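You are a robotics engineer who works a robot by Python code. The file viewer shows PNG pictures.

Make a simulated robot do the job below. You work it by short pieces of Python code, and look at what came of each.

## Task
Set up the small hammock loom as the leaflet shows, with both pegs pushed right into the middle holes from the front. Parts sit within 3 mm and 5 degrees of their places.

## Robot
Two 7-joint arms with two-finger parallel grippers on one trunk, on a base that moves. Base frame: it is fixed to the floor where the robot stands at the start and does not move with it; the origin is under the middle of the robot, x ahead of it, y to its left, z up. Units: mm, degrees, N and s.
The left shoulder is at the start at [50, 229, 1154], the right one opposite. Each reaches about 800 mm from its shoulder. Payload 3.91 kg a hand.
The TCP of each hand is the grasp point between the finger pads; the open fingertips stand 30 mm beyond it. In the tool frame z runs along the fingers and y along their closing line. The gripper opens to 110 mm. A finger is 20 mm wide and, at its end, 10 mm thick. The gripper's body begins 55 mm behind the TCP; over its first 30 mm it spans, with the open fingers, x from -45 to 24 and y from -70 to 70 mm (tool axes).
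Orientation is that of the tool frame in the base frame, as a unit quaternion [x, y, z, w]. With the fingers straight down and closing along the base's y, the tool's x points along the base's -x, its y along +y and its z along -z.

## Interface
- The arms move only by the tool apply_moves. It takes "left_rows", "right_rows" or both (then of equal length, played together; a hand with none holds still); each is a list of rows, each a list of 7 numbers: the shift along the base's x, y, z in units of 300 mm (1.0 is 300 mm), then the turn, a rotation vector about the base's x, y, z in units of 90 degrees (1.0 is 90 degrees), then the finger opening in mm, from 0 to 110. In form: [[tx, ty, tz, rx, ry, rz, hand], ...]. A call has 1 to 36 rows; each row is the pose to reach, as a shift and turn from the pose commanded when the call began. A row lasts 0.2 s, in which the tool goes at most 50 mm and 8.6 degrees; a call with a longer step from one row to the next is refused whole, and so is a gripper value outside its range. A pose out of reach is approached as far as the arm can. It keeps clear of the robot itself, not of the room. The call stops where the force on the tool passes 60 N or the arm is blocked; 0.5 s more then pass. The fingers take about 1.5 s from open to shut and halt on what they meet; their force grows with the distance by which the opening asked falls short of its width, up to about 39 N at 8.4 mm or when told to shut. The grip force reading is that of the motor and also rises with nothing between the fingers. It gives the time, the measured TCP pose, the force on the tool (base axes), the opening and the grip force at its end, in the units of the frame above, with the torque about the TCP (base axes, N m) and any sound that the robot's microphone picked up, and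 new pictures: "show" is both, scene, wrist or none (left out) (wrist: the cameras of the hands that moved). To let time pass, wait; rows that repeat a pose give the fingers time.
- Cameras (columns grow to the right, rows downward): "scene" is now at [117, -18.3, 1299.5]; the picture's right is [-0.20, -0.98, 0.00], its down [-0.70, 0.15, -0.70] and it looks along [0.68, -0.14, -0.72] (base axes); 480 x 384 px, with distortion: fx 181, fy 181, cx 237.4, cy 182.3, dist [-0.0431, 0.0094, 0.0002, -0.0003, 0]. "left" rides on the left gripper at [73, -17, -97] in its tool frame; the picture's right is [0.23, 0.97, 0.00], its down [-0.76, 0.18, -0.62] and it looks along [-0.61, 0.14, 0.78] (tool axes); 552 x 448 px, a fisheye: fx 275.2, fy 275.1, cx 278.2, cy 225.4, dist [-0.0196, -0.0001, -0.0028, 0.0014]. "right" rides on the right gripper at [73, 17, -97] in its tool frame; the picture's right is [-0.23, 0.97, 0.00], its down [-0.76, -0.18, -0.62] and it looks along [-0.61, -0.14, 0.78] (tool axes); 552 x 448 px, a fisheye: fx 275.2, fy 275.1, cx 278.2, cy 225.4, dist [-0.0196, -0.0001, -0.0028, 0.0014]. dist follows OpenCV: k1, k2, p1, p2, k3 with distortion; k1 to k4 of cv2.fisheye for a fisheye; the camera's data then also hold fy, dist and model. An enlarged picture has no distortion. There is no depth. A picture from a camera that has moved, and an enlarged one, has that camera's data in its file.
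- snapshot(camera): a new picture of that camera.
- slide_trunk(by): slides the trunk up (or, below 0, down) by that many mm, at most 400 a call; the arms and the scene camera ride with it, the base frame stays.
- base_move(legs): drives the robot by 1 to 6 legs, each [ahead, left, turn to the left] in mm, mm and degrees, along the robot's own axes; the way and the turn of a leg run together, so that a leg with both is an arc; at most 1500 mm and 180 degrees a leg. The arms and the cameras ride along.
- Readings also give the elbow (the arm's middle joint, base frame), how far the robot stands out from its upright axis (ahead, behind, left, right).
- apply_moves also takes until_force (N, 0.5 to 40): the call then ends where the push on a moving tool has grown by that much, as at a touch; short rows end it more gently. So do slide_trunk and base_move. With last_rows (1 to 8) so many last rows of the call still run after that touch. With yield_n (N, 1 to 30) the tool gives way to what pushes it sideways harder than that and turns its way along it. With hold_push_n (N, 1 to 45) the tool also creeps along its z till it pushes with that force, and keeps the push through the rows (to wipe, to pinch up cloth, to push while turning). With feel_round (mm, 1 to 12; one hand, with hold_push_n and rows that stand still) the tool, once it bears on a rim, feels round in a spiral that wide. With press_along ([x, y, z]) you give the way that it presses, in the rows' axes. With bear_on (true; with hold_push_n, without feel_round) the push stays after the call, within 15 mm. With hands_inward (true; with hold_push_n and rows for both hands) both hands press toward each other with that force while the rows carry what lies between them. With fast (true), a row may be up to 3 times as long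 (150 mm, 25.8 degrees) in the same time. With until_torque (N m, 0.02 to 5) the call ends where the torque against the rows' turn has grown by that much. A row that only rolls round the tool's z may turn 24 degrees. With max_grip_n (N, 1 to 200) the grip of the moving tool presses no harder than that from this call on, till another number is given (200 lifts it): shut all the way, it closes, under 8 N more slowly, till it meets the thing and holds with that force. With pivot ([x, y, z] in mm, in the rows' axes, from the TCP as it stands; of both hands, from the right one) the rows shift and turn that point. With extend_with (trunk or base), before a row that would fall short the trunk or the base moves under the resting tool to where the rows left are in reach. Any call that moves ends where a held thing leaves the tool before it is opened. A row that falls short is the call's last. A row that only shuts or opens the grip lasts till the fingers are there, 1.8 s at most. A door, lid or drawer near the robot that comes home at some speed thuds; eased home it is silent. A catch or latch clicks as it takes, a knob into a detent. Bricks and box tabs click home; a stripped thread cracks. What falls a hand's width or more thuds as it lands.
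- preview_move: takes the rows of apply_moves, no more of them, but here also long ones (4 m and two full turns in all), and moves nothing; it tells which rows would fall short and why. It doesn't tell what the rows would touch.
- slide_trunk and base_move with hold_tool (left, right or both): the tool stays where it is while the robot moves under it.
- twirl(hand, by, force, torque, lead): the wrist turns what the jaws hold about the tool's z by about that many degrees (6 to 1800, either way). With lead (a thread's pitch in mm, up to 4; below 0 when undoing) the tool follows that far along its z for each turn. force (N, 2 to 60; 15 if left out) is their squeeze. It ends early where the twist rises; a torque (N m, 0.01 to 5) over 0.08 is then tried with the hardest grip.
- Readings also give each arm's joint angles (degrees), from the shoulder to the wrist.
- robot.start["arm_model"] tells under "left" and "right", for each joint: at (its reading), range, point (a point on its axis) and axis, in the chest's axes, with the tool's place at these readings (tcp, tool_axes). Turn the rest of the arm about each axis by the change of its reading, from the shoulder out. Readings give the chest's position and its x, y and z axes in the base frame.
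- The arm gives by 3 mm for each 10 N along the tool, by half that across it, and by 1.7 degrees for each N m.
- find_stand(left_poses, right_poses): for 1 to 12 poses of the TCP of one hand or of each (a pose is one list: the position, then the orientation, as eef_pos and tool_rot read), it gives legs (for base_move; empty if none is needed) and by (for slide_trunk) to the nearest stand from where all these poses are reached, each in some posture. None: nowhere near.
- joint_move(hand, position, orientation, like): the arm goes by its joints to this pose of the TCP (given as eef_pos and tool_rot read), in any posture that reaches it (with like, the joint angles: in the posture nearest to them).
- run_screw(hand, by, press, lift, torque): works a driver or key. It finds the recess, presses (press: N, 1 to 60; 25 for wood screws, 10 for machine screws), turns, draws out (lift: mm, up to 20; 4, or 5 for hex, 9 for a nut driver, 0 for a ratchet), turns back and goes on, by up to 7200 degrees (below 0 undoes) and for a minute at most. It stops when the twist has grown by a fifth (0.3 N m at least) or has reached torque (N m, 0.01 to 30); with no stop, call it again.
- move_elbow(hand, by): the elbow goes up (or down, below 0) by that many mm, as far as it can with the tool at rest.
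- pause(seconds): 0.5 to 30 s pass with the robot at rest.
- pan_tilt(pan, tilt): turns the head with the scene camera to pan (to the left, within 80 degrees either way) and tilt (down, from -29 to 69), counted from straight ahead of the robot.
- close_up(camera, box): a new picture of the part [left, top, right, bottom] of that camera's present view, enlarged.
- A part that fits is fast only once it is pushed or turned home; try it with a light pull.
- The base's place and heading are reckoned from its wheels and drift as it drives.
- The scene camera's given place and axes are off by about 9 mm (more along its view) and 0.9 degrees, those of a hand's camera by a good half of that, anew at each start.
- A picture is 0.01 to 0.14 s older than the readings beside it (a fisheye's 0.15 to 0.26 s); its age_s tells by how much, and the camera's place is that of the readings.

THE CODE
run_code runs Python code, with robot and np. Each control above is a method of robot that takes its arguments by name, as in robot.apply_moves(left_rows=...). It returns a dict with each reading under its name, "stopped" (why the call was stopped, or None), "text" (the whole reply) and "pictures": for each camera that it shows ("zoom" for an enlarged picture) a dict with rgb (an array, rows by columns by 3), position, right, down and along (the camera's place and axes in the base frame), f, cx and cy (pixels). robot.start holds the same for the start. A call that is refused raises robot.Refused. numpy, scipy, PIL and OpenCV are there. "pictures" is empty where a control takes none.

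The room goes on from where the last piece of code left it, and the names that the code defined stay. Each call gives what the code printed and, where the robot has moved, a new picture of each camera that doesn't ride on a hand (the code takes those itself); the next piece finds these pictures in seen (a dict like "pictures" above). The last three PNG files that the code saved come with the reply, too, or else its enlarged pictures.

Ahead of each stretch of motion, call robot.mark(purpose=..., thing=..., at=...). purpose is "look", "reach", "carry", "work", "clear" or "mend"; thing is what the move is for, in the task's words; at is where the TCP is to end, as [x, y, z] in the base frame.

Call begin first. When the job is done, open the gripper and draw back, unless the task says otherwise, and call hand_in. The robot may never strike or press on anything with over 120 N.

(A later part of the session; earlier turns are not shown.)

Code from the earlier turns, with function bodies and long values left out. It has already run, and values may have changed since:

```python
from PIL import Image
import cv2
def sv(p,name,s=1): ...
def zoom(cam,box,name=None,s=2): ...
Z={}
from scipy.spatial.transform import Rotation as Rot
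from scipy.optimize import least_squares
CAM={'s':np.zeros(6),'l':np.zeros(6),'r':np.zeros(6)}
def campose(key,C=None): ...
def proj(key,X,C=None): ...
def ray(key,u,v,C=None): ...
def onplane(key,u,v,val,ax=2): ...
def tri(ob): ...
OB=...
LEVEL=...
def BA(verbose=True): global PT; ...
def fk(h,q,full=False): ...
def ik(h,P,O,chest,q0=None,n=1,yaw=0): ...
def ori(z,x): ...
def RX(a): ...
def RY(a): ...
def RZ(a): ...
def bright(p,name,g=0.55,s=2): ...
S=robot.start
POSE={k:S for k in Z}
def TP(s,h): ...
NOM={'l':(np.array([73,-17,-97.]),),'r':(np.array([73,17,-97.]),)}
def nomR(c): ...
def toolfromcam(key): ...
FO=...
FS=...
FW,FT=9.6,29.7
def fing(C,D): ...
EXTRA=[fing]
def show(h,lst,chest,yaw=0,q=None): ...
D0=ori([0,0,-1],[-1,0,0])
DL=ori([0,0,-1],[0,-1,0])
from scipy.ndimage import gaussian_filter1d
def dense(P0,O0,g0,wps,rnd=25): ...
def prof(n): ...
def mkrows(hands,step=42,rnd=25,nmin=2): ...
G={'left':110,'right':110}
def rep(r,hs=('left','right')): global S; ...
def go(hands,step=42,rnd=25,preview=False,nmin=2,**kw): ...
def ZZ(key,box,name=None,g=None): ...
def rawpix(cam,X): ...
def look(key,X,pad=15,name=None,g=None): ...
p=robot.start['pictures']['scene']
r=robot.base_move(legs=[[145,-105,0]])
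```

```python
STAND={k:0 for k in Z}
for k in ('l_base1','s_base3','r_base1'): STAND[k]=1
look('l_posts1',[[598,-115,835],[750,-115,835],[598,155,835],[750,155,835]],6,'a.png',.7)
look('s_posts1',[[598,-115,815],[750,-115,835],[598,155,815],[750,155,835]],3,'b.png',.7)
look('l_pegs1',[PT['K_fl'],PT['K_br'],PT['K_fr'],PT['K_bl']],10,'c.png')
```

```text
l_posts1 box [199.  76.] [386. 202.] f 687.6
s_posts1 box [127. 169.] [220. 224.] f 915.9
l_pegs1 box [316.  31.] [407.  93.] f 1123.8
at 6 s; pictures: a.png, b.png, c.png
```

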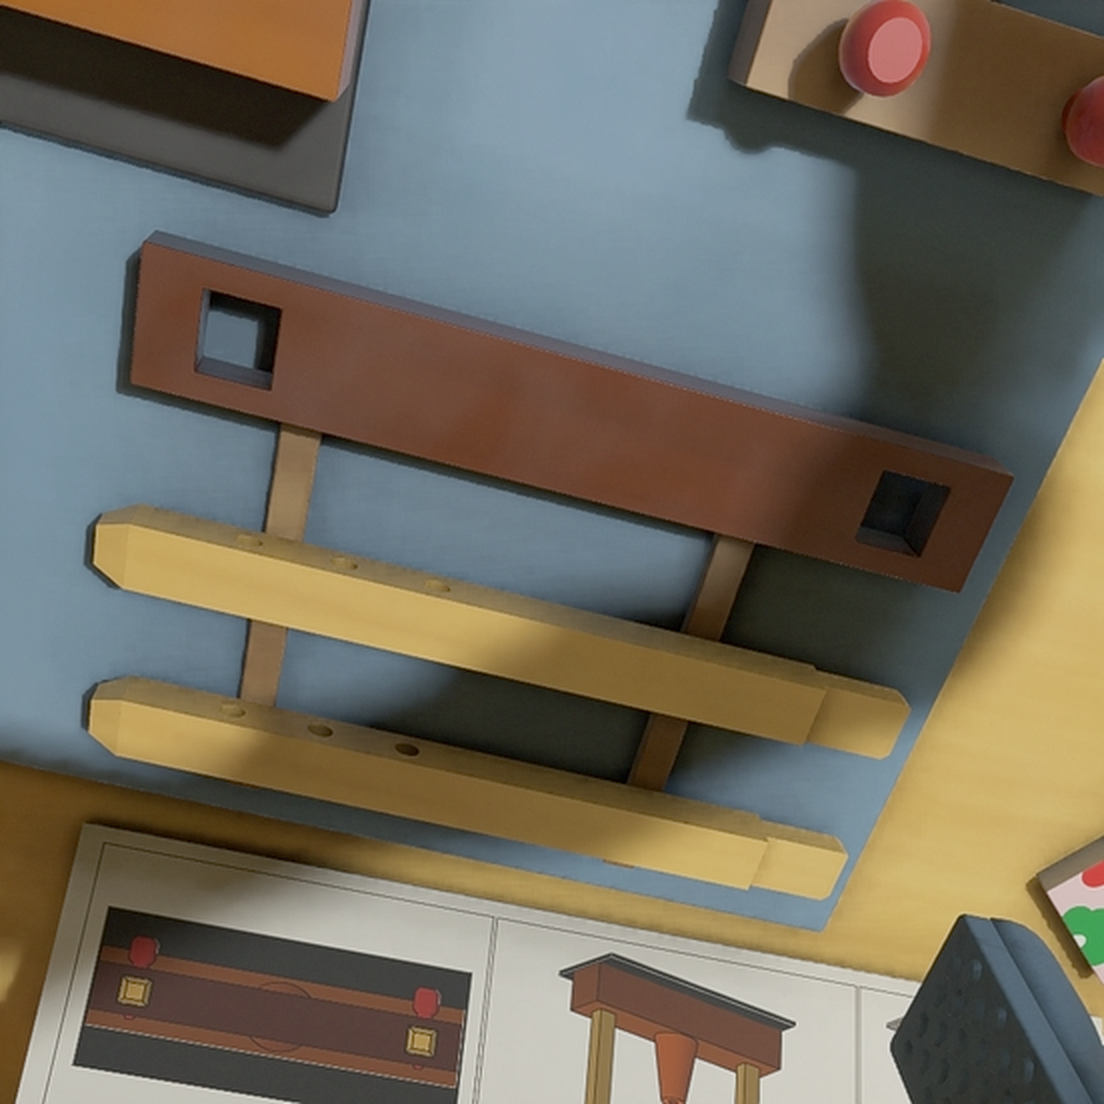

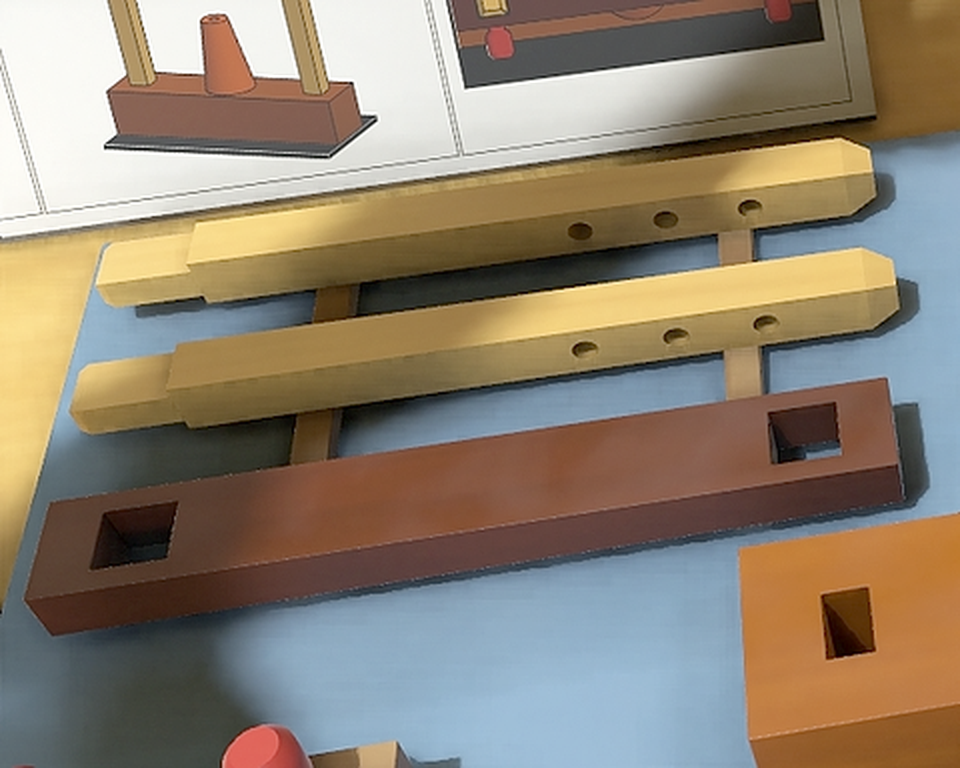

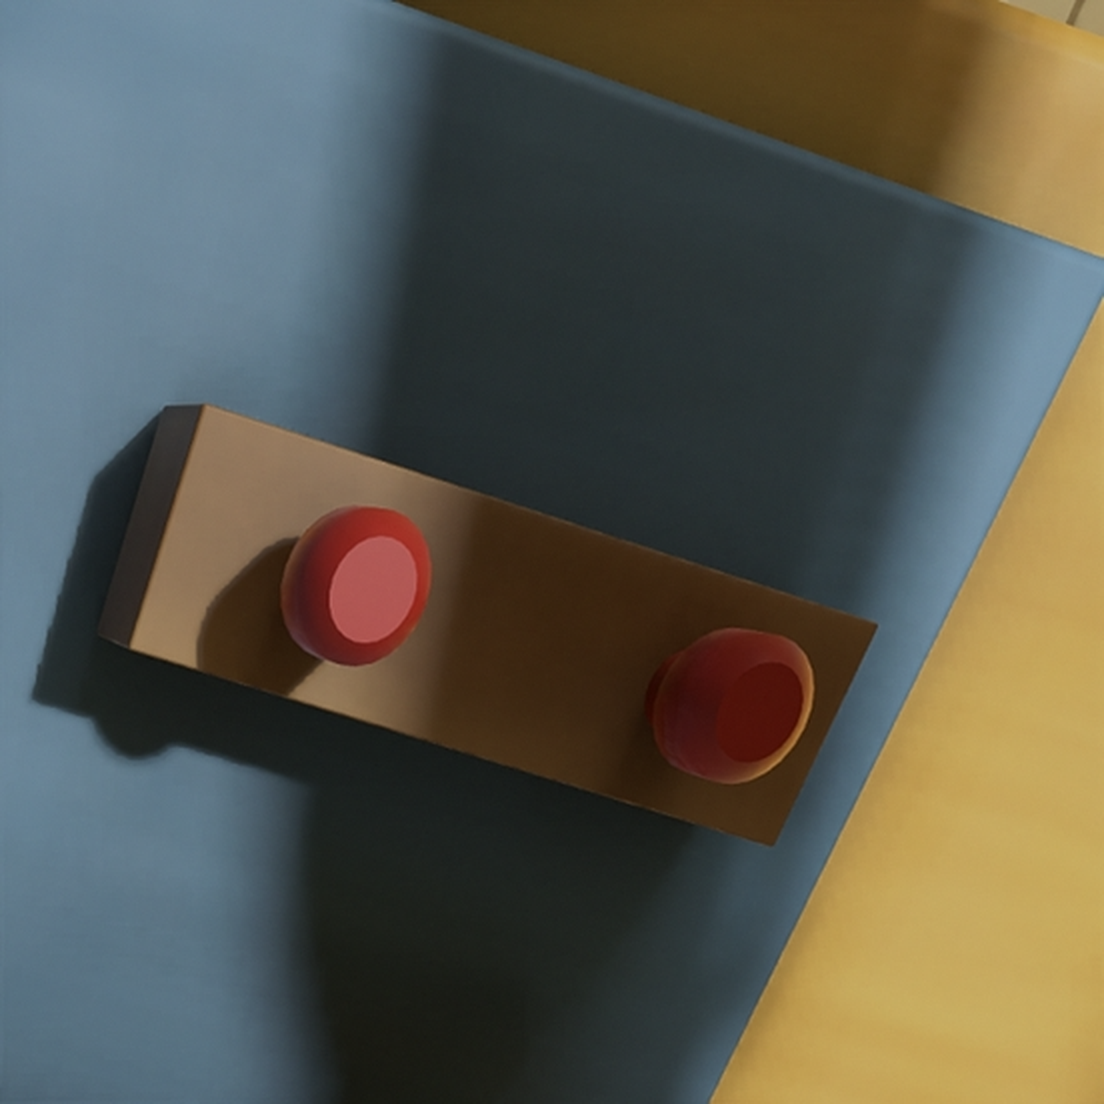

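```python
CUR=1
def view(key): return (key[0],)+tuple(np.round(Z[key]['position'],1))
def campose(key,C=None):
    C=C or CAM; p=Z[key]; e=C[key[0]]+C.get(view(key),0)
    if '_R' not in p:
        R=np.array([p['right'],p['down'],p['along']]).T; U,_,V=np.linalg.svd(R); p['_R']=U@V
    R=p['_R']; o=np.array(p['position'])+R@e[:3]; R=R@cv2.Rodrigues(np.radians(e[3:]))[0]
    st=STAND.get(key,CUR)
    if st!=CUR and st in C:
        d=C[st]; Q=cv2.Rodrigues(np.array([0,0,np.radians(d[2])]))[0]; o=Q@o+[d[0],d[1],0]; R=Q@R
    return o,R
def BA(verbose=()):
    global PT
    names=[n for n in OB if len({view(k) for k,_,_ in OB[n]})>1]; byk={}
    for i,n in enumerate(names):
        for k,u,v in OB[n]: byk.setdefault(k,[]).append((i,u,v))
    byk={k:np.array(v,float) for k,v in byk.items()}
    pri={'s':[5,5,7,.55,.55,.55],'l':[3,3,4,.3,.3,.3],'r':[3,3,4,.3,.3,.3]}
    for k in byk:
        pri[view(k)]=[.6,.6,.6,.08,.08,.08]
        if STAND.get(k,CUR)!=CUR: pri[STAND[k]]=[3,3,.3]
    sg=np.concatenate(list(pri.values())); nc=len(sg); ix=np.cumsum([0]+[len(v) for v in pri.values()])
    x0=np.concatenate([CAM.get(c,np.zeros(len(pri[c]))) for c in pri]+[tri(OB[n]) for n in names])
    def un(x): return {c:x[ix[i]:ix[i+1]] for i,c in enumerate(pri)}
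    def f(x):
        C=un(x); P=x[nc:].reshape(-1,3); D=dict(zip(names,P)); r=[x[:nc]/sg]
        for k,a in byk.items(): r.append(((proj(k,P[a[:,0].astype(int)],C)-a[:,1:])/max(1.,Z[k]['f']*2/1800)).ravel())
        for g in LEVEL:
            z=np.array([D[n][2] for n in g if n in D]); r.append((z-z.mean())/.15)
        for e in EXTRA: r.append(e(C,D))
        return np.concatenate(r)
    s=least_squares(f,x0,loss='soft_l1',f_scale=2,max_nfev=25)
    CAM.update(un(s.x)); PT=dict(zip(names,s.x[nc:].reshape(-1,3)))
    sd=np.sqrt(np.diag(np.linalg.inv(s.jac.T@s.jac)))
    for c in pri: print(c,CAM[c])
    print('cost',s.cost,len(s.fun),len(x0))
    for i,n in enumerate(names):
        e=[round(float(np.linalg.norm(proj(k,PT[n])-[u,v])),1) for k,u,v in OB[n]]
        if verbose is True or any(n.startswith(v) for v in verbose) or max(e)>4: print(n,PT[n],sd[nc+3*i:nc+3+3*i],e)
def add(k,**kw):
    for n,(u,v) in kw.items(): OB.setdefault(n,[]).append((k,u,v))
add('l_base1',B_fr=(188,292),B_br=(262,572),B_fl=(1067,583),B_bl=(1035,797),MR_fr=(294,417),MR_fl=(342,431),MR_br=(314,513),MR_bl=(361,525),ML_fr=(956,627),ML_fl=(994,639),ML_br=(948,704),ML_bl=(985,715),pin=(595,557),cone=(409,859))
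add('s_base3',B_fl=(68,619),B_bl=(58,449),B_fr=(904,473),B_br=(833,325),ML_fl=(134,548),ML_fr=(179,542),ML_bl=(130,489),ML_br=(174,483),MR_fl=(775,440),MR_fr=(817,434),MR_bl=(755,386),MR_br=(794,380),pin=(482,361),cone=(663,150),R_br=(189,297),R_fr=(198,373),HR_bl=(83,327),HR_br=(145,319),HR_fl=(85,375),HR_fr=(148,365))
add('r_base1',B_fr=(47,494),B_br=(87,683),B_fl=(1015,270),B_bl=(943,506),MR_fr=(132,545),MR_fl=(175,536),MR_br=(141,612),MR_bl=(183,604),ML_fr=(852,384),ML_fl=(905,372),ML_br=(834,465),ML_bl=(885,455),pin=(566,557),cone=(238,872),R_fr=(695,640),R_br=(681,731),HR_fr=(744,650),HR_fl=(810,637),HR_br=(733,705),HR_bl=(797,692),P1_h1=(918,760),P1_h2=(836,775),P1_h3=(756,790),P2_h1=(883,876))
add('l_posts1',B_bl=(335,102),R_fr=(143,242),R_br=(131,384),R_fl=(1014,476),R_bl=(959,592),HR_fr=(203,288),HR_fl=(281,308),HR_br=(194,372),HR_bl=(271,391),HL_fr=(883,470),HL_fl=(950,486),HL_br=(856,541),HL_bl=(920,557),P1_sf=(827,688),P1_sb=(805,744),P2_sf=(769,839),P2_sb=(750,889),P1_h1=(438,586),P1_h2=(345,564),P1_h3=(251,541),P2_h1=(407,749),P2_h2=(320,730),P2_h3=(232,710),pegR=(895,49))
add('s_posts1',B_bl=(739,548),B_fl=(750,740),ML_bl=(821,593),ML_br=(871,587),ML_fl=(825,659),ML_fr=(876,652),R_fl=(24,599),R_bl=(49,502),R_br=(887,378),R_fr=(898,464),HL_fl=(89,571),HL_fr=(168,559),HL_bl=(104,512),HL_br=(179,501),HR_bl=(768,411),HR_br=(837,401),HR_fl=(772,465),HR_fr=(842,454),P1_sf=(167,389),P1_sb=(176,344),P2_sf=(187,263),P2_sb=(194,224),P1_h1=(585,349),P1_h2=(676,336),P1_h3=(766,323),P2_h1=(580,231),P2_h2=(665,219),P2_h3=(750,207))
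add('l_pegs1',K_fr=(204,404),K_fl=(878,625),K_br=(130,647),K_bl=(773,846),pegR=(373,589),pegL=(760,712))
import time; t=time.time(); BA(True); print(time.time()-t, fing(CAM,PT))
```

```text
s [ 2.91  3.95  1.19 -0.23 -0.21 -0.03]
l [-1.51 -2.46 -2.99 -0.37  0.19  0.12]
r [ 0.39  4.16 -1.63  0.21  0.5   0.04]
('s', np.float64(117.0), np.float64(-18.3), np.float64(1299.5)) [ 0.18 -0.01  0.08  0.01  0.    0.02]
0 [-1.29  0.57  0.05]
('l', np.float64(394.0), np.float64(52.9), np.float64(1260.1)) [ 0.13  0.02 -0.08 -0.06  0.    0.01]
('l', np.float64(520.8), np.float64(-38.2), np.float64(1260.7)) [-0.19 -0.11  0.01  0.03  0.01 -0.  ]
('s', np.float64(243.3), np.float64(-109.9), np.float64(1299.5)) [-0.14  0.06 -0.07 -0.01 -0.01 -0.02]
('r', np.float64(406.3), np.float64(-296.2), np.float64(1173.5)) [-0.07  0.16 -0.01 -0.02 -0.03 -0.03]
('r', np.float64(280.6), np.float64(-205.9), np.float64(1173.4)) [ 0.09 -0.02 -0.02  0.04  0.06  0.03]
cost 126.60493413740893 595 189
B_fl [490.18 -61.01 868.25] [0.66 0.28 0.75] [1.1, 1.2, 3.4, 1.0, 0.4, 0.6, 0.3]
B_bl [550.24 -61.22 868.23] [0.74 0.3  0.75] [0.9, 0.3, 0.9, 0.9, 1.1, 0.7, 0.5, 1.3, 0.5]
B_fr [ 487.87 -317.76  868.34] [0.73 0.5  0.76] [0.7, 0.7, 1.2, 0.4, 0.8, 0.6]
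B_br [ 547.75 -318.79  868.3 ] [0.82 0.55 0.76] [0.4, 0.5, 0.3, 0.4, 0.6, 0.2]
ML_fl [509.51 -82.14 868.37] [0.69 0.29 0.75] [1.2, 1.5, 0.3, 1.1, 0.6, 1.4]
ML_fr [509.36 -95.38 868.24] [0.68 0.29 0.75] [0.3, 0.0, 0.5, 1.0, 1.0, 0.1]
ML_bl [530.64 -82.42 868.39] [0.72 0.31 0.75] [1.7, 0.4, 0.8, 0.1, 1.7, 0.6]
ML_br [530.39 -95.67 868.31] [0.71 0.3  0.75] [0.8, 1.4, 1.6, 0.4, 1.0, 0.9, 2.3]
MR_fl [ 507.55 -283.56  868.41] [0.73 0.46 0.76] [1.0, 2.2, 0.9, 0.8, 1.3, 1.0]
MR_fr [ 507.51 -296.61  868.31] [0.74 0.48 0.76] [1.0, 0.4, 1.0, 0.3, 1.7, 0.7]
MR_bl [ 528.64 -284.16  868.35] [0.76 0.47 0.76] [1.5, 0.4, 0.6, 1.0, 0.8, 0.4]
MR_br [ 528.59 -297.4   868.23] [0.77 0.5  0.76] [0.9, 1.1, 1.5, 1.1, 0.6, 0.7]
pin [ 518.93 -189.64  919.04] [0.63 0.32 0.66] [0.9, 1.7, 2.2, 1.0, 0.7, 1.1, 0.4]
cone [ 619.01 -280.19  888.95] [0.88 0.58 0.89] [0.8, 2.0, 0.4, 1.7, 1.3]
K_fl [497.35 147.41 839.97] [0.79 0.47 0.79] [0.6, 1.4, 0.3, 0.6]
K_fr [496.18  37.35 839.94] [0.73 0.33 0.79] [0.3, 0.5, 1.3, 1.0]
K_bl [527.12 147.32 839.92] [0.82 0.5  0.8 ] [1.1, 0.8, 0.8]
K_br [526.02  37.21 840.04] [0.77 0.35 0.8 ] [0.8, 1.2, 2.2, 1.2]
K0_fl [497.02 147.16 808.86] [0.85 0.51 0.87] [0.7, 1.2, 0.4]
K0_fr [496.17  37.48 808.86] [0.79 0.36 0.86] [1.3, 0.6, 0.4]
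pegL [511.94 122.51 871.28] [0.73 0.44 0.78] [3.8, 0.9, 1.0, 0.8]
pegR [511.33  61.98 871.41] [0.7  0.35 0.77] [3.1, 0.7, 1.7, 0.9, 0.7]
R_fl [597.6  148.92 835.92] [0.91 0.56 0.88] [0.7, 2.3, 0.6, 1.4, 0.5, 1.2]
R_bl [633.32 148.92 835.93] [0.98 0.59 0.89] [0.6, 0.3, 0.7, 1.3, 0.6]
R_fr [ 595.55 -107.85  835.85] [0.84 0.37 0.87] [0.9, 1.3, 1.7, 1.4, 1.1, 2.5, 0.6, 0.9]
R_br [ 631.07 -108.27  835.83] [0.93 0.41 0.88] [0.5, 2.4, 0.9, 0.3, 0.4, 2.0, 1.1]
HL_fl [604.62 132.01 835.92] [0.92 0.54 0.88] [0.4, 0.6, 1.1, 1.5, 1.5]
HL_fr [604.48 110.18 835.87] [0.9  0.51 0.88] [1.5, 0.2, 0.5, 1.0, 0.9]
HL_bl [625.9  132.09 835.99] [0.96 0.56 0.89] [0.8, 0.3, 2.2, 0.6, 1.0]
HL_br [625.74 110.42 835.92] [0.95 0.53 0.89] [0.5, 0.3, 0.4, 1.1, 1.3]
HR_fl [602.88 -69.16 835.96] [0.85 0.37 0.88] [0.3, 1.2, 1.3, 1.8, 0.7, 1.5, 0.5]
HR_fr [602.8  -90.96 835.91] [0.85 0.37 0.88] [0.9, 1.7, 1.0, 1.0, 0.7, 0.3, 0.5]
HR_bl [624.45 -69.23 836.03] [0.9  0.4  0.88] [2.1, 1.2, 0.5, 1.5, 0.5, 0.6]
HR_br [624.28 -91.18 835.93] [0.9  0.4  0.88] [0.1, 0.6, 1.0, 0.6, 0.5, 0.7]
P1_sf [671.78 120.26 836.83] [1.05 0.61 1.06] [0.8, 1.9, 0.2, 1.3]
P1_sb [692.09 120.6  836.82] [1.1  0.63 1.06] [1.0, 0.5, 0.9, 0.6]
P1_h1 [671.54  -9.83 826.61] [1.   0.47 1.01] [1.1, 0.4, 0.1, 0.1, 0.3]
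P1_h2 [671.29 -39.95 826.61] [0.99 0.46 1.01] [1.4, 0.6, 0.4, 0.4, 0.3]
P1_h3 [670.95 -70.08 826.65] [0.99 0.47 1.01] [0.3, 1.3, 1.4, 1.6, 0.7]
P2_sf [728.66 122.27 836.82] [1.21 0.67 1.07] [0.3, 3.4, 0.5, 2.4]
P2_sb [749.46 122.86 836.79] [1.27 0.7  1.07] [2.1, 1.4, 1.0, 0.7]
P2_h1 [728.99  -7.94 826.6 ] [1.15 0.54 1.02] [0.7, 0.2, 0.9, 0.3, 0.6]
P2_h2 [728.71 -37.92 826.63] [1.15 0.54 1.02] [0.9, 0.2, 0.7, 0.4]
P2_h3 [728.41 -68.15 826.62] [1.15 0.54 1.02] [0.8, 0.7, 0.6, 0.4]
3.1909019947052 [ 0.96 -0.82  0.86 -1.97 -0.2   0.39 -0.42  0.05  0.4  -0.86  0.32 -1.11 -0.38  0.84 -0.68  0.82  0.12 -1.34 -0.25 -0.94 -1.44 -0.7   1.49 -1.08  0.48 -0.72
  0.21 -0.99]
at 6 s; pictures: none, as the robot has not moved
```

```python
for k in Z: STAND.setdefault(k,1)
STAND={k:v for k,v in STAND.items() if not k.endswith('_tmp')}
OP1=RZ(-.3)@RX(20)@DL; GP1=np.array([681.7,20,826.6])-18.5*OP1[:,2]
OC=RY(-20)@D0; GC=np.array([619,-280.2,866])-22*OC[:,2]
plan={'left':[(GP1+[0,0,65],OP1,46)],'right':[(GC+[-12,0,62],OC,66)]}
go(plan,preview=True)
```

```text
16 rows every row is in reach
at 6 s; pictures: scene
```

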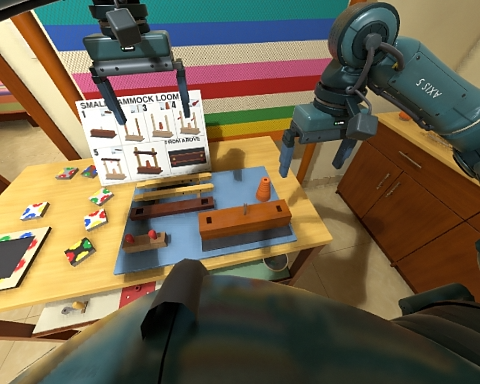

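```python
robot.mark(purpose='reach',thing='first post (left hand) and yarn cone (right hand)',at=GP1.round().tolist())
r=go(plan)
look('l_p1',[[598,-115,835],[750,-115,835],[598,155,835],[750,155,835]],6,'a.png',.7)
look('r_c1',[PT['MR_fl'],PT['B_br'],PT['cone']+[30,50,0],PT['cone']+[30,-50,0]],15,'b.png',.8)
look('s_p1',[GP1+[0,60,130],GP1+[-60,0,-20],GC+[0,-70,130],GC+[-100,-50,-20]],4,'c.png',.8)
for k,h in (('l_p1','left'),('r_c1','right')): print(toolfromcam(k)[0]-plan[h][0][0])
```

```text
t 9.4 stopped None
left [682.1, 12.6, 905.8] F [0.2, 0.1, 0.0] M [-0.01, 0.01, 0.0] w 45.6 0.0 q [93.5, 7.9, -111.2, 61.9, -89.3, 89.3, -37.1] el [486.5, 161.9, 1166.8]
right [598.5, -281.9, 948.5] F [1.2, -0.2, 1.0] M [0.0, -0.01, 0.01] w 66.6 0.0 q [76.9, 49.2, -79.5, 115.1, -115.6, 85.6, -115.1] el [388.1, -544.3, 1106.4]
  >> left joints allow a turn about the tool's z of: [130.0, -210.0]
  >> right joints allow a turn about the tool's z of: [310.0, -60.0]
  >> stops so far: 1
chest [126.4, -92.0, 1155.3]
 err left [ 0.43 -1.07 -3.18] [-0.04 -0.02 -0.03]
 err right [-0.98 -1.7  -0.17] [-0.02  0.08  0.11]
l_p1 box [185.   0.] [511. 254.] f 210.1
r_c1 box [165.   0.] [367. 209.] f 481.0
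s_p1 box [138. 141.] [300. 212.] f 529.8
[-0.1  -0.34 -3.07]
[ 1.22 -1.09  1.49]
at 9 s; pictures: scene, a.png, b.png, c.png
```

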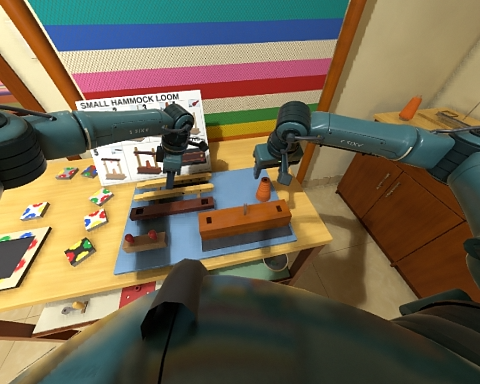

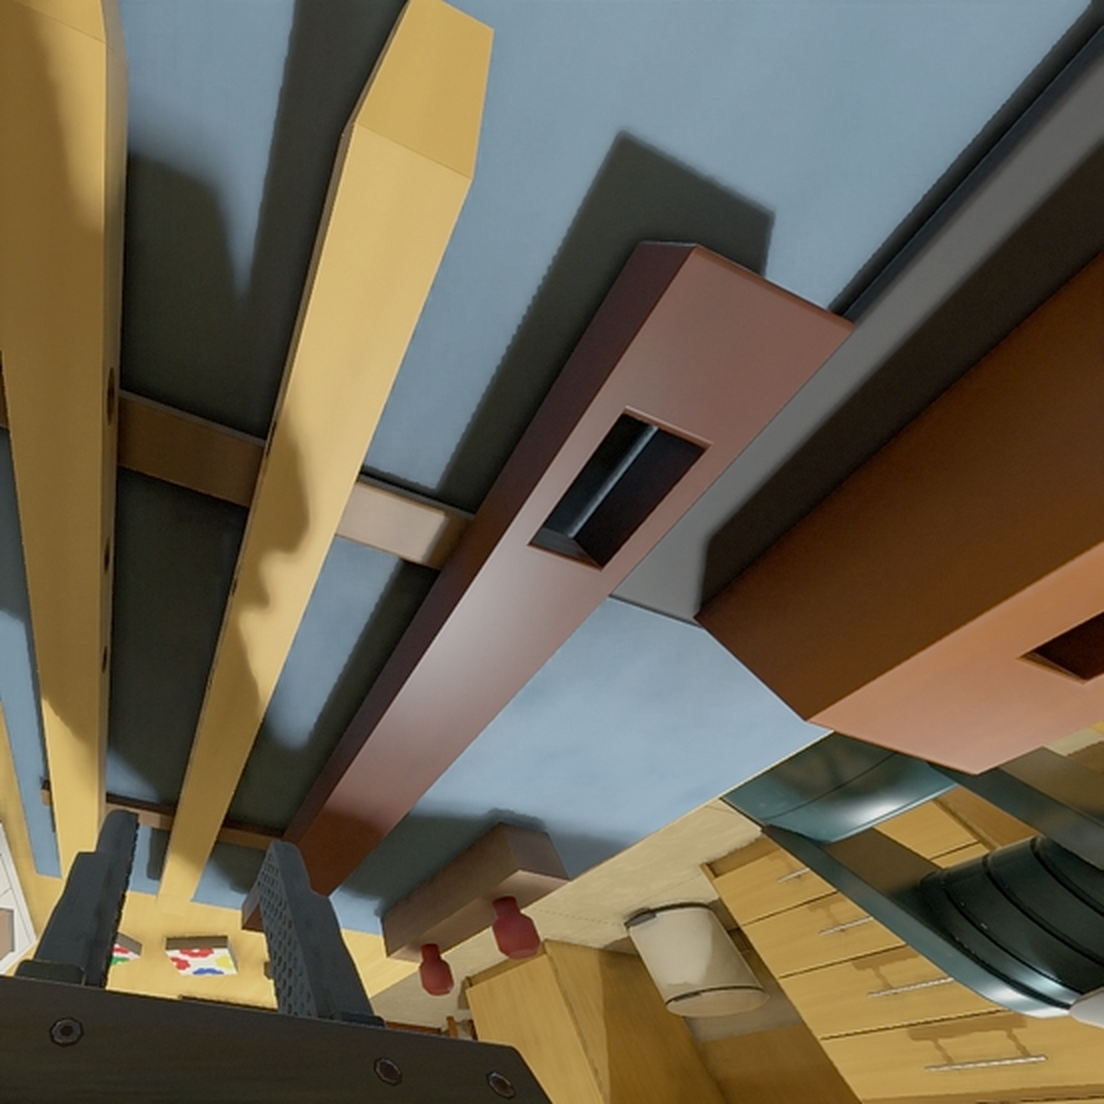

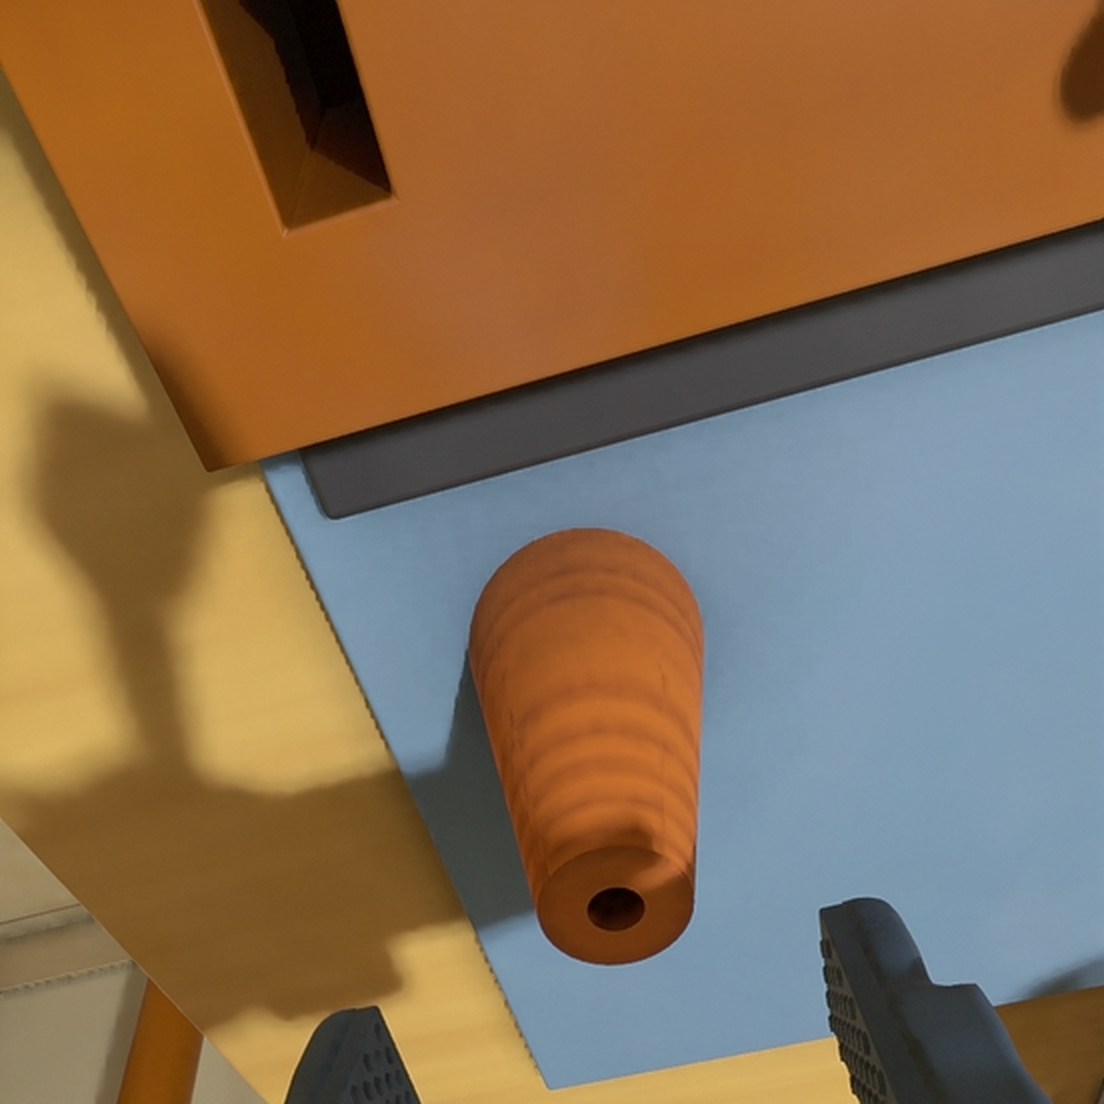

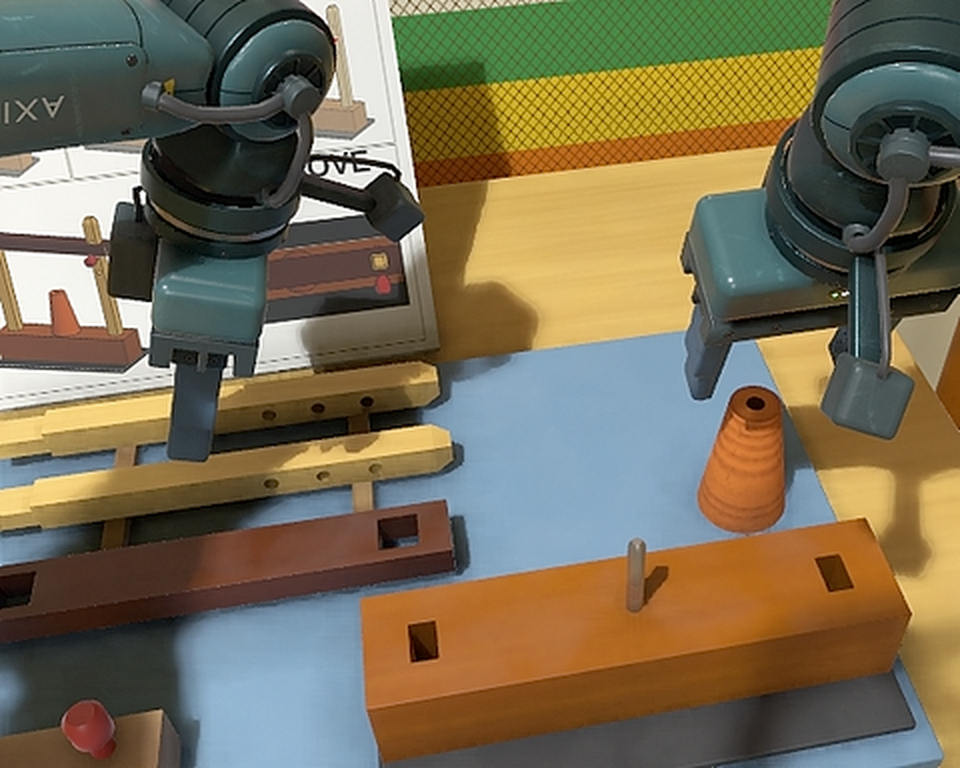

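```python
add('l_p1',R_br=(695,244),R_fr=(855,323),HR_br=(625,408),HR_fr=(712,445),HR_bl=(528,545),HR_fl=(602,571),B_bl=(806,721),B_fl=(976,774),ML_bl=(1018,657),ML_fl=(1086,684))
add('r_c1',B_br=(208,472),MR_br=(286,234),MR_bl=(396,197),cone=(616,909))
add('s_p1',cone=(756,403),pin=(637,541))
add('l_p1',P1_tb=(353,121),P1_tf=(475,179)); add('l_posts1',P1_tf=(129,523),P1_tb=(124,590)); add('s_posts1',P1_tf=(869,290),P1_tb=(862,247))
BA(('P1','P2','cone','M','K0'))
look('l_p1b',[[660,-20,835],[700,-20,835],[660,155,835],[700,155,835]],25,'a.png',.7)
def draw(key,segs,name,g=.8,col=(0,255,0)):
    im=cv2.resize(((Z[key]['rgb']/255.)**g*255).astype(np.uint8),None,fx=2,fy=2,interpolation=cv2.INTER_LANCZOS4)
    for s in segs:
        uv=proj(key,np.atleast_2d(s))
        if len(uv)==1: cv2.drawMarker(im,tuple(int(round(a)) for a in uv[0]),col,cv2.MARKER_CROSS,13,1)
        else: cv2.polylines(im,[(uv*16).round().astype(np.int32)],False,col,1,cv2.LINE_AA,4)
    Image.fromarray(im).save(name)
def circ(c,r,a=(1,0,0),b=(0,1,0)):
    t=np.linspace(0,2*np.pi,48)[:,None]; return np.array(c)+r*np.cos(t)*a+r*np.sin(t)*b
draw('r_c1',[circ(PT['cone'],13),circ(PT['cone']-[0,0,80],25)],'b.png')
def TPc(h):
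    Z[h[0]+'_tmp']=robot.snapshot(camera=h)['pictures'][h]; return toolfromcam(h[0]+'_tmp')
TPr=TP
def TP(s,h): return TPc(h)
print(TPc('left')[0],TPc('right')[0])
```

```text
s [ 3.25  5.    0.68 -0.11 -0.28 -0.03]
l [-1.51 -3.28 -4.72 -0.42  0.26  0.12]
r [ 0.36  2.91 -2.4   0.14  0.63  0.05]
('s', np.float64(117.0), np.float64(-18.3), np.float64(1299.5)) [ 0.27  0.19 -0.1   0.    0.01  0.02]
0 [-0.35  0.31  0.05]
('l', np.float64(394.0), np.float64(52.9), np.float64(1260.1)) [ 0.33  0.05  0.22 -0.05 -0.02  0.01]
('l', np.float64(520.8), np.float64(-38.2), np.float64(1260.7)) [-0.17  0.16  0.61  0.   -0.01 -0.  ]
('s', np.float64(243.3), np.float64(-109.9), np.float64(1299.5)) [-0.22 -0.16  0.08  0.   -0.01 -0.02]
('r', np.float64(406.3), np.float64(-296.2), np.float64(1173.5)) [ 0.07  0.77  0.16 -0.06 -0.04 -0.01]
('l', np.float64(697.6), np.float64(-88.6), np.float64(972.1)) [-0.22 -0.34 -1.21  0.02  0.05  0.01]
('r', np.float64(280.6), np.float64(-205.9), np.float64(1173.4)) [-0.09  0.25 -0.04  0.02  0.05  0.03]
('r', np.float64(499.0), np.float64(-264.0), np.float64(1016.4)) [ 0.03 -1.04 -0.18  0.05  0.02 -0.01]
('s', np.float64(243.3), np.float64(-109.9), np.float64(1299.7)) [-0.01  0.03  0.02 -0.01 -0.01 -0.  ]
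cost 156.2279718943209 657 213
ML_fl [508.88 -81.85 869.84] [0.47 0.26 0.55] [1.2, 1.4, 0.3, 1.1, 0.8, 1.4, 0.9]
ML_fr [508.78 -95.08 869.65] [0.48 0.27 0.56] [0.4, 0.1, 0.5, 1.0, 1.1, 0.2]
ML_bl [530.09 -82.06 869.74] [0.49 0.27 0.55] [2.0, 0.1, 1.2, 0.1, 1.7, 0.7, 0.6]
ML_br [529.78 -95.36 869.74] [0.49 0.27 0.56] [0.8, 1.5, 1.5, 0.3, 0.9, 0.9, 2.2]
MR_fl [ 507.07 -282.76  869.82] [0.55 0.36 0.56] [0.9, 2.3, 0.9, 0.8, 1.4, 1.0]
MR_fr [ 507.04 -295.77  869.72] [0.55 0.37 0.56] [1.1, 0.3, 1.0, 0.2, 1.6, 0.7]
MR_bl [ 528.06 -283.29  869.78] [0.55 0.35 0.56] [1.7, 0.4, 0.4, 0.9, 1.0, 0.6, 0.3]
MR_br [ 528.12 -296.53  869.65] [0.56 0.37 0.56] [1.1, 0.9, 1.6, 1.0, 0.5, 0.9, 0.3]
cone [ 618.31 -279.45  890.42] [0.64 0.43 0.67] [0.8, 2.0, 0.7, 2.0, 1.0, 0.5, 0.2]
K0_fl [496.43 146.94 810.53] [0.62 0.43 0.65] [0.4, 1.2, 0.4]
K0_fr [495.64  37.46 810.51] [0.57 0.32 0.65] [1.2, 0.7, 0.3]
P1_sf [670.63 120.13 838.88] [0.75 0.52 0.84] [0.7, 2.0, 0.2, 1.2]
P1_sb [690.9  120.49 838.87] [0.79 0.54 0.84] [1.0, 0.5, 0.7, 0.5]
P1_h1 [670.45  -9.61 828.66] [0.67 0.42 0.77] [1.2, 0.3, 0.2, 0.1, 0.3]
P1_h2 [670.21 -39.65 828.66] [0.66 0.42 0.77] [1.4, 0.5, 0.5, 0.3, 0.3]
P1_h3 [669.87 -69.69 828.7 ] [0.66 0.42 0.77] [0.4, 1.3, 1.4, 1.5, 0.7]
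P2_sf [727.43 122.2  838.88] [0.88 0.58 0.85] [0.2, 3.7, 0.5, 2.4]
P2_sb [748.17 122.81 838.85] [0.92 0.6  0.85] [2.0, 1.3, 0.9, 0.7]
P2_h1 [727.78  -7.66 828.66] [0.77 0.49 0.78] [0.7, 0.3, 0.9, 0.3, 0.5]
P2_h2 [727.5  -37.58 828.69] [0.78 0.49 0.78] [1.0, 0.2, 0.9, 0.4]
P2_h3 [727.2  -67.72 828.68] [0.78 0.49 0.78] [0.7, 0.5, 0.7, 0.6]
P1_tb [ 690.14 -105.08  838.12] [0.63 0.42 0.93] [0.2, 0.9, 1.4]
P1_tf [ 669.38 -105.03  838.18] [0.61 0.4  0.83] [0.4, 0.5, 2.6]
l_p1b box [213.  55.] [364. 265.] f 611.2
[681.57  13.33 905.91] [ 600.69 -281.29  950.17]
at 9 s; pictures: a.png, b.png
```

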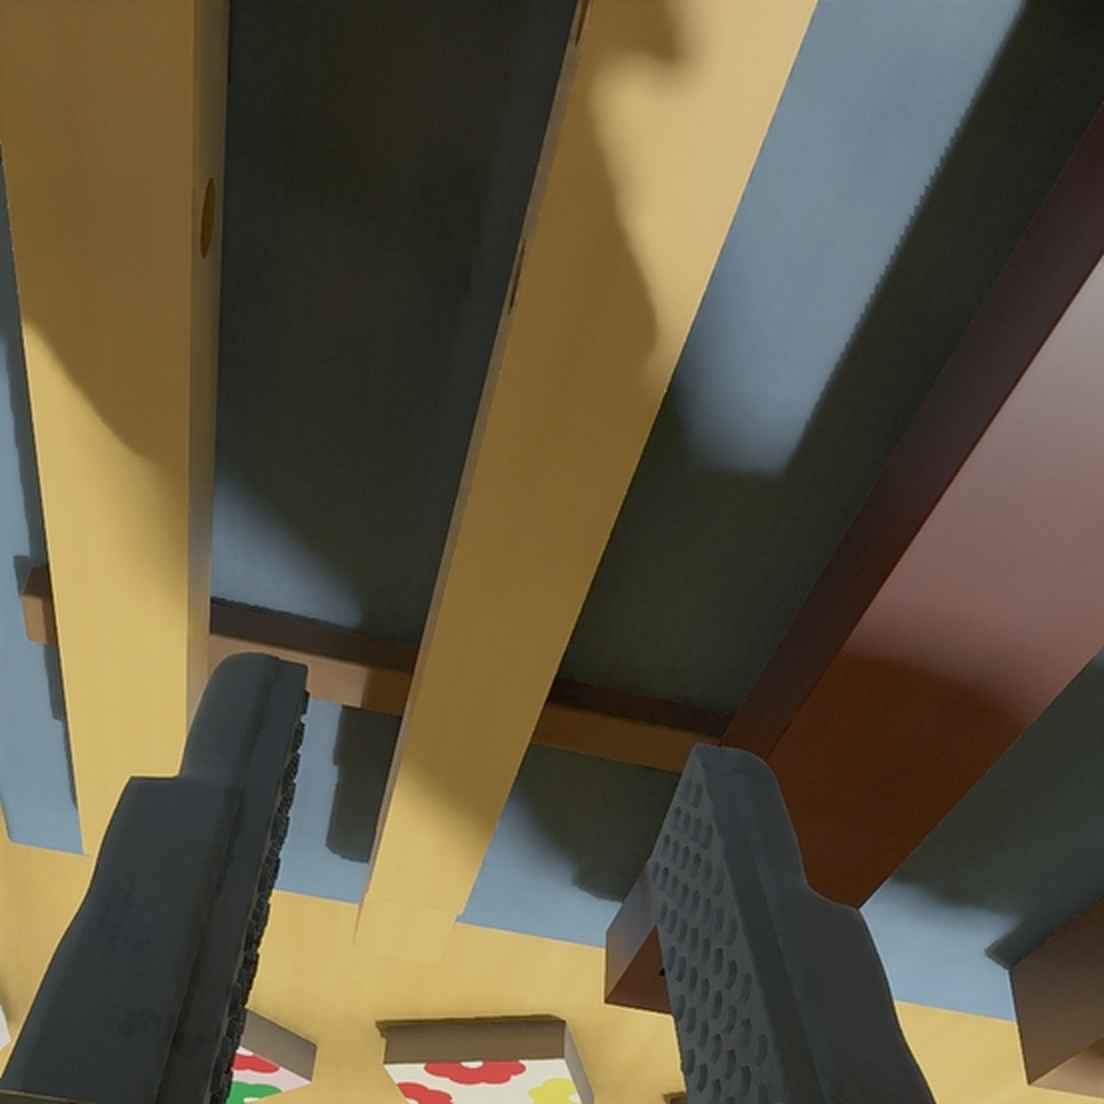

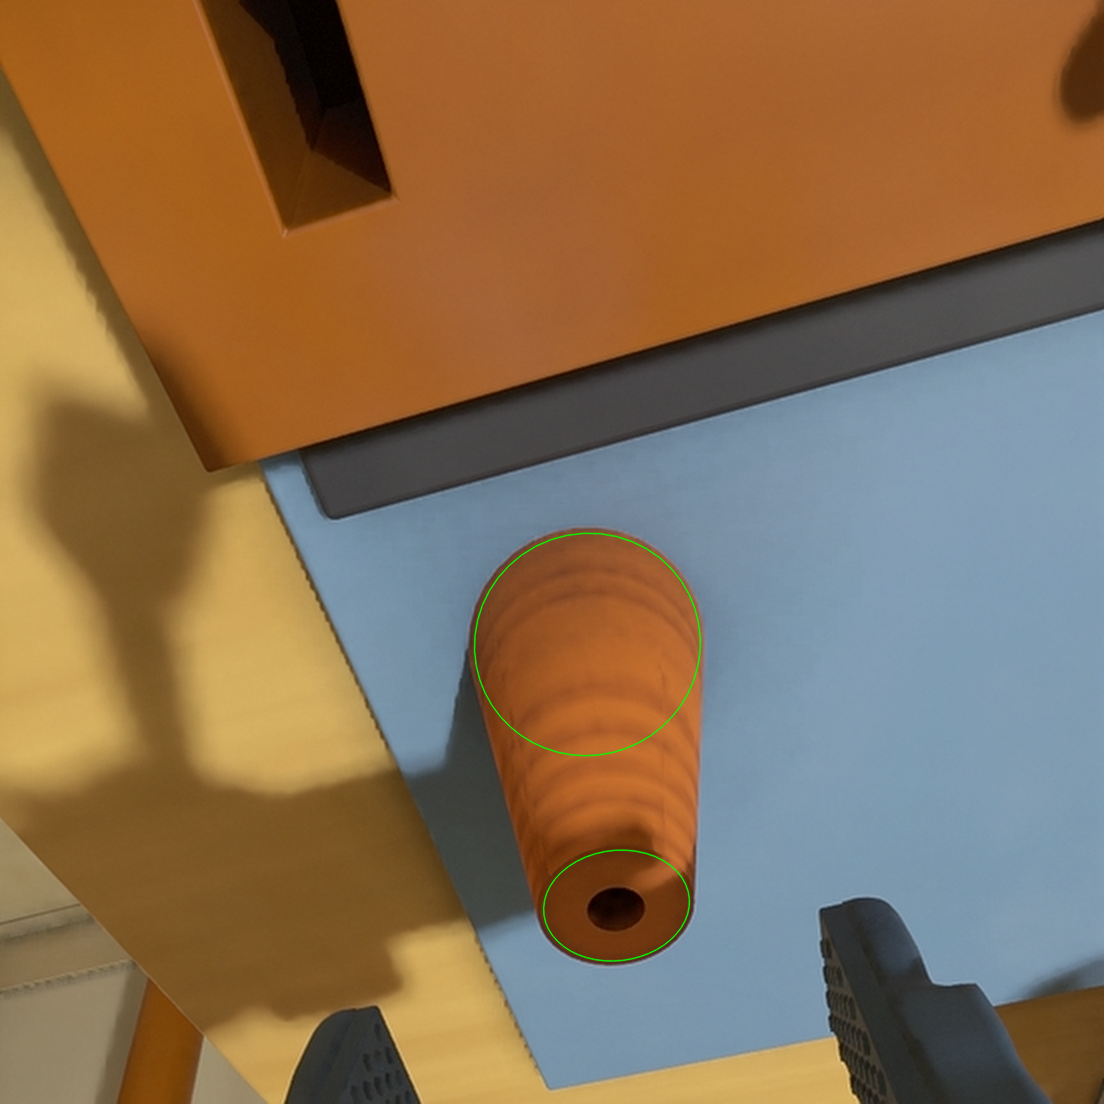

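```python
GP1=np.array([680.4,20,828.5])-18.5*OP1[:,2]; GC=np.array([618.3,-279.5,867])-22*OC[:,2]
def go(hands,step=42,rnd=25,preview=False,nmin=2,then=None,first=None,**kw):
    if first:
        for h in first: G[h]=first[h]
    rows=mkrows(hands,step,rnd,nmin)
    if first:
        for h in hands: rows[h+'_rows'].insert(0,[0]*6+[G[h]])
    if then:
        for h in hands:
            l=rows[h+'_rows'][-1]; rows[h+'_rows']+=[l,l[:6]+[then.get(h,l[6])]]
    if preview: print(len(list(rows.values())[0]),'rows',robot.preview_move(**rows)['text']); return
    r=robot.apply_moves(**rows,**kw)
    for h in hands: G[h]=rows[h+'_rows'][-1][6]
    rep(r,hands.keys())
    for h,w in hands.items():
        P,O=TPc(h); print(' err',h,P-w[-1][0],Rot.from_matrix(O@w[-1][1].T).as_rotvec(degrees=True),'cam-tcp',P)
    return r
r=go({'left':[(GP1,OP1,46)],'right':[(GC,OC,62)]},step=18,then={'left':0,'right':24})
ZZ('l_g1',[170,60,400,330],'a.png',.7); ZZ('r_g1',[170,60,400,330],'b.png',.7)
look('s_g1',[GP1+[0,140,20],GP1+[-60,0,-20],GC+[0,-70,60],GC+[-60,-50,-60]],4,'c.png',.8)
```

```text
t 11.9 stopped None
left [680.6, 13.8, 848.0] F [0.0, -0.3, -0.4] M [0.0, -0.04, -0.01] w 19.3 38.2 q [87.3, 6.0, -113.2, 57.6, -91.9, 84.7, -37.1] el [484.3, 150.4, 1131.0]
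right [609.8, -277.4, 887.0] F [0.8, -0.1, -0.6] M [-0.02, 0.01, 0.02] w 37.1 38.3 q [70.8, 47.2, -83.3, 110.3, -122.8, 78.7, -115.1] el [390.9, -533.4, 1082.9]
  >> left_mean force: [0.33, 0.21, 0.21]
  >> right_mean force: [0.02, -0.22, -0.04]
  >> left joints allow a turn about the tool's z of: [130.0, -210.0]
  >> right joints allow a turn about the tool's z of: [320.0, -60.0]
  >> stops so far: 1
chest [126.5, -92.0, 1155.3]
 err left [-0.34  0.48  2.9 ] [0.05 0.26 0.23] cam-tcp [680.03  14.16 848.79]
 err right [-0.48  0.64 -0.86] [-0.16  0.03 -0.16] cam-tcp [ 610.29 -278.86  886.81]
s_g1 box [125. 160.] [295. 210.] f 504.6
at 12 s; pictures: scene, a.png, b.png, c.png
```

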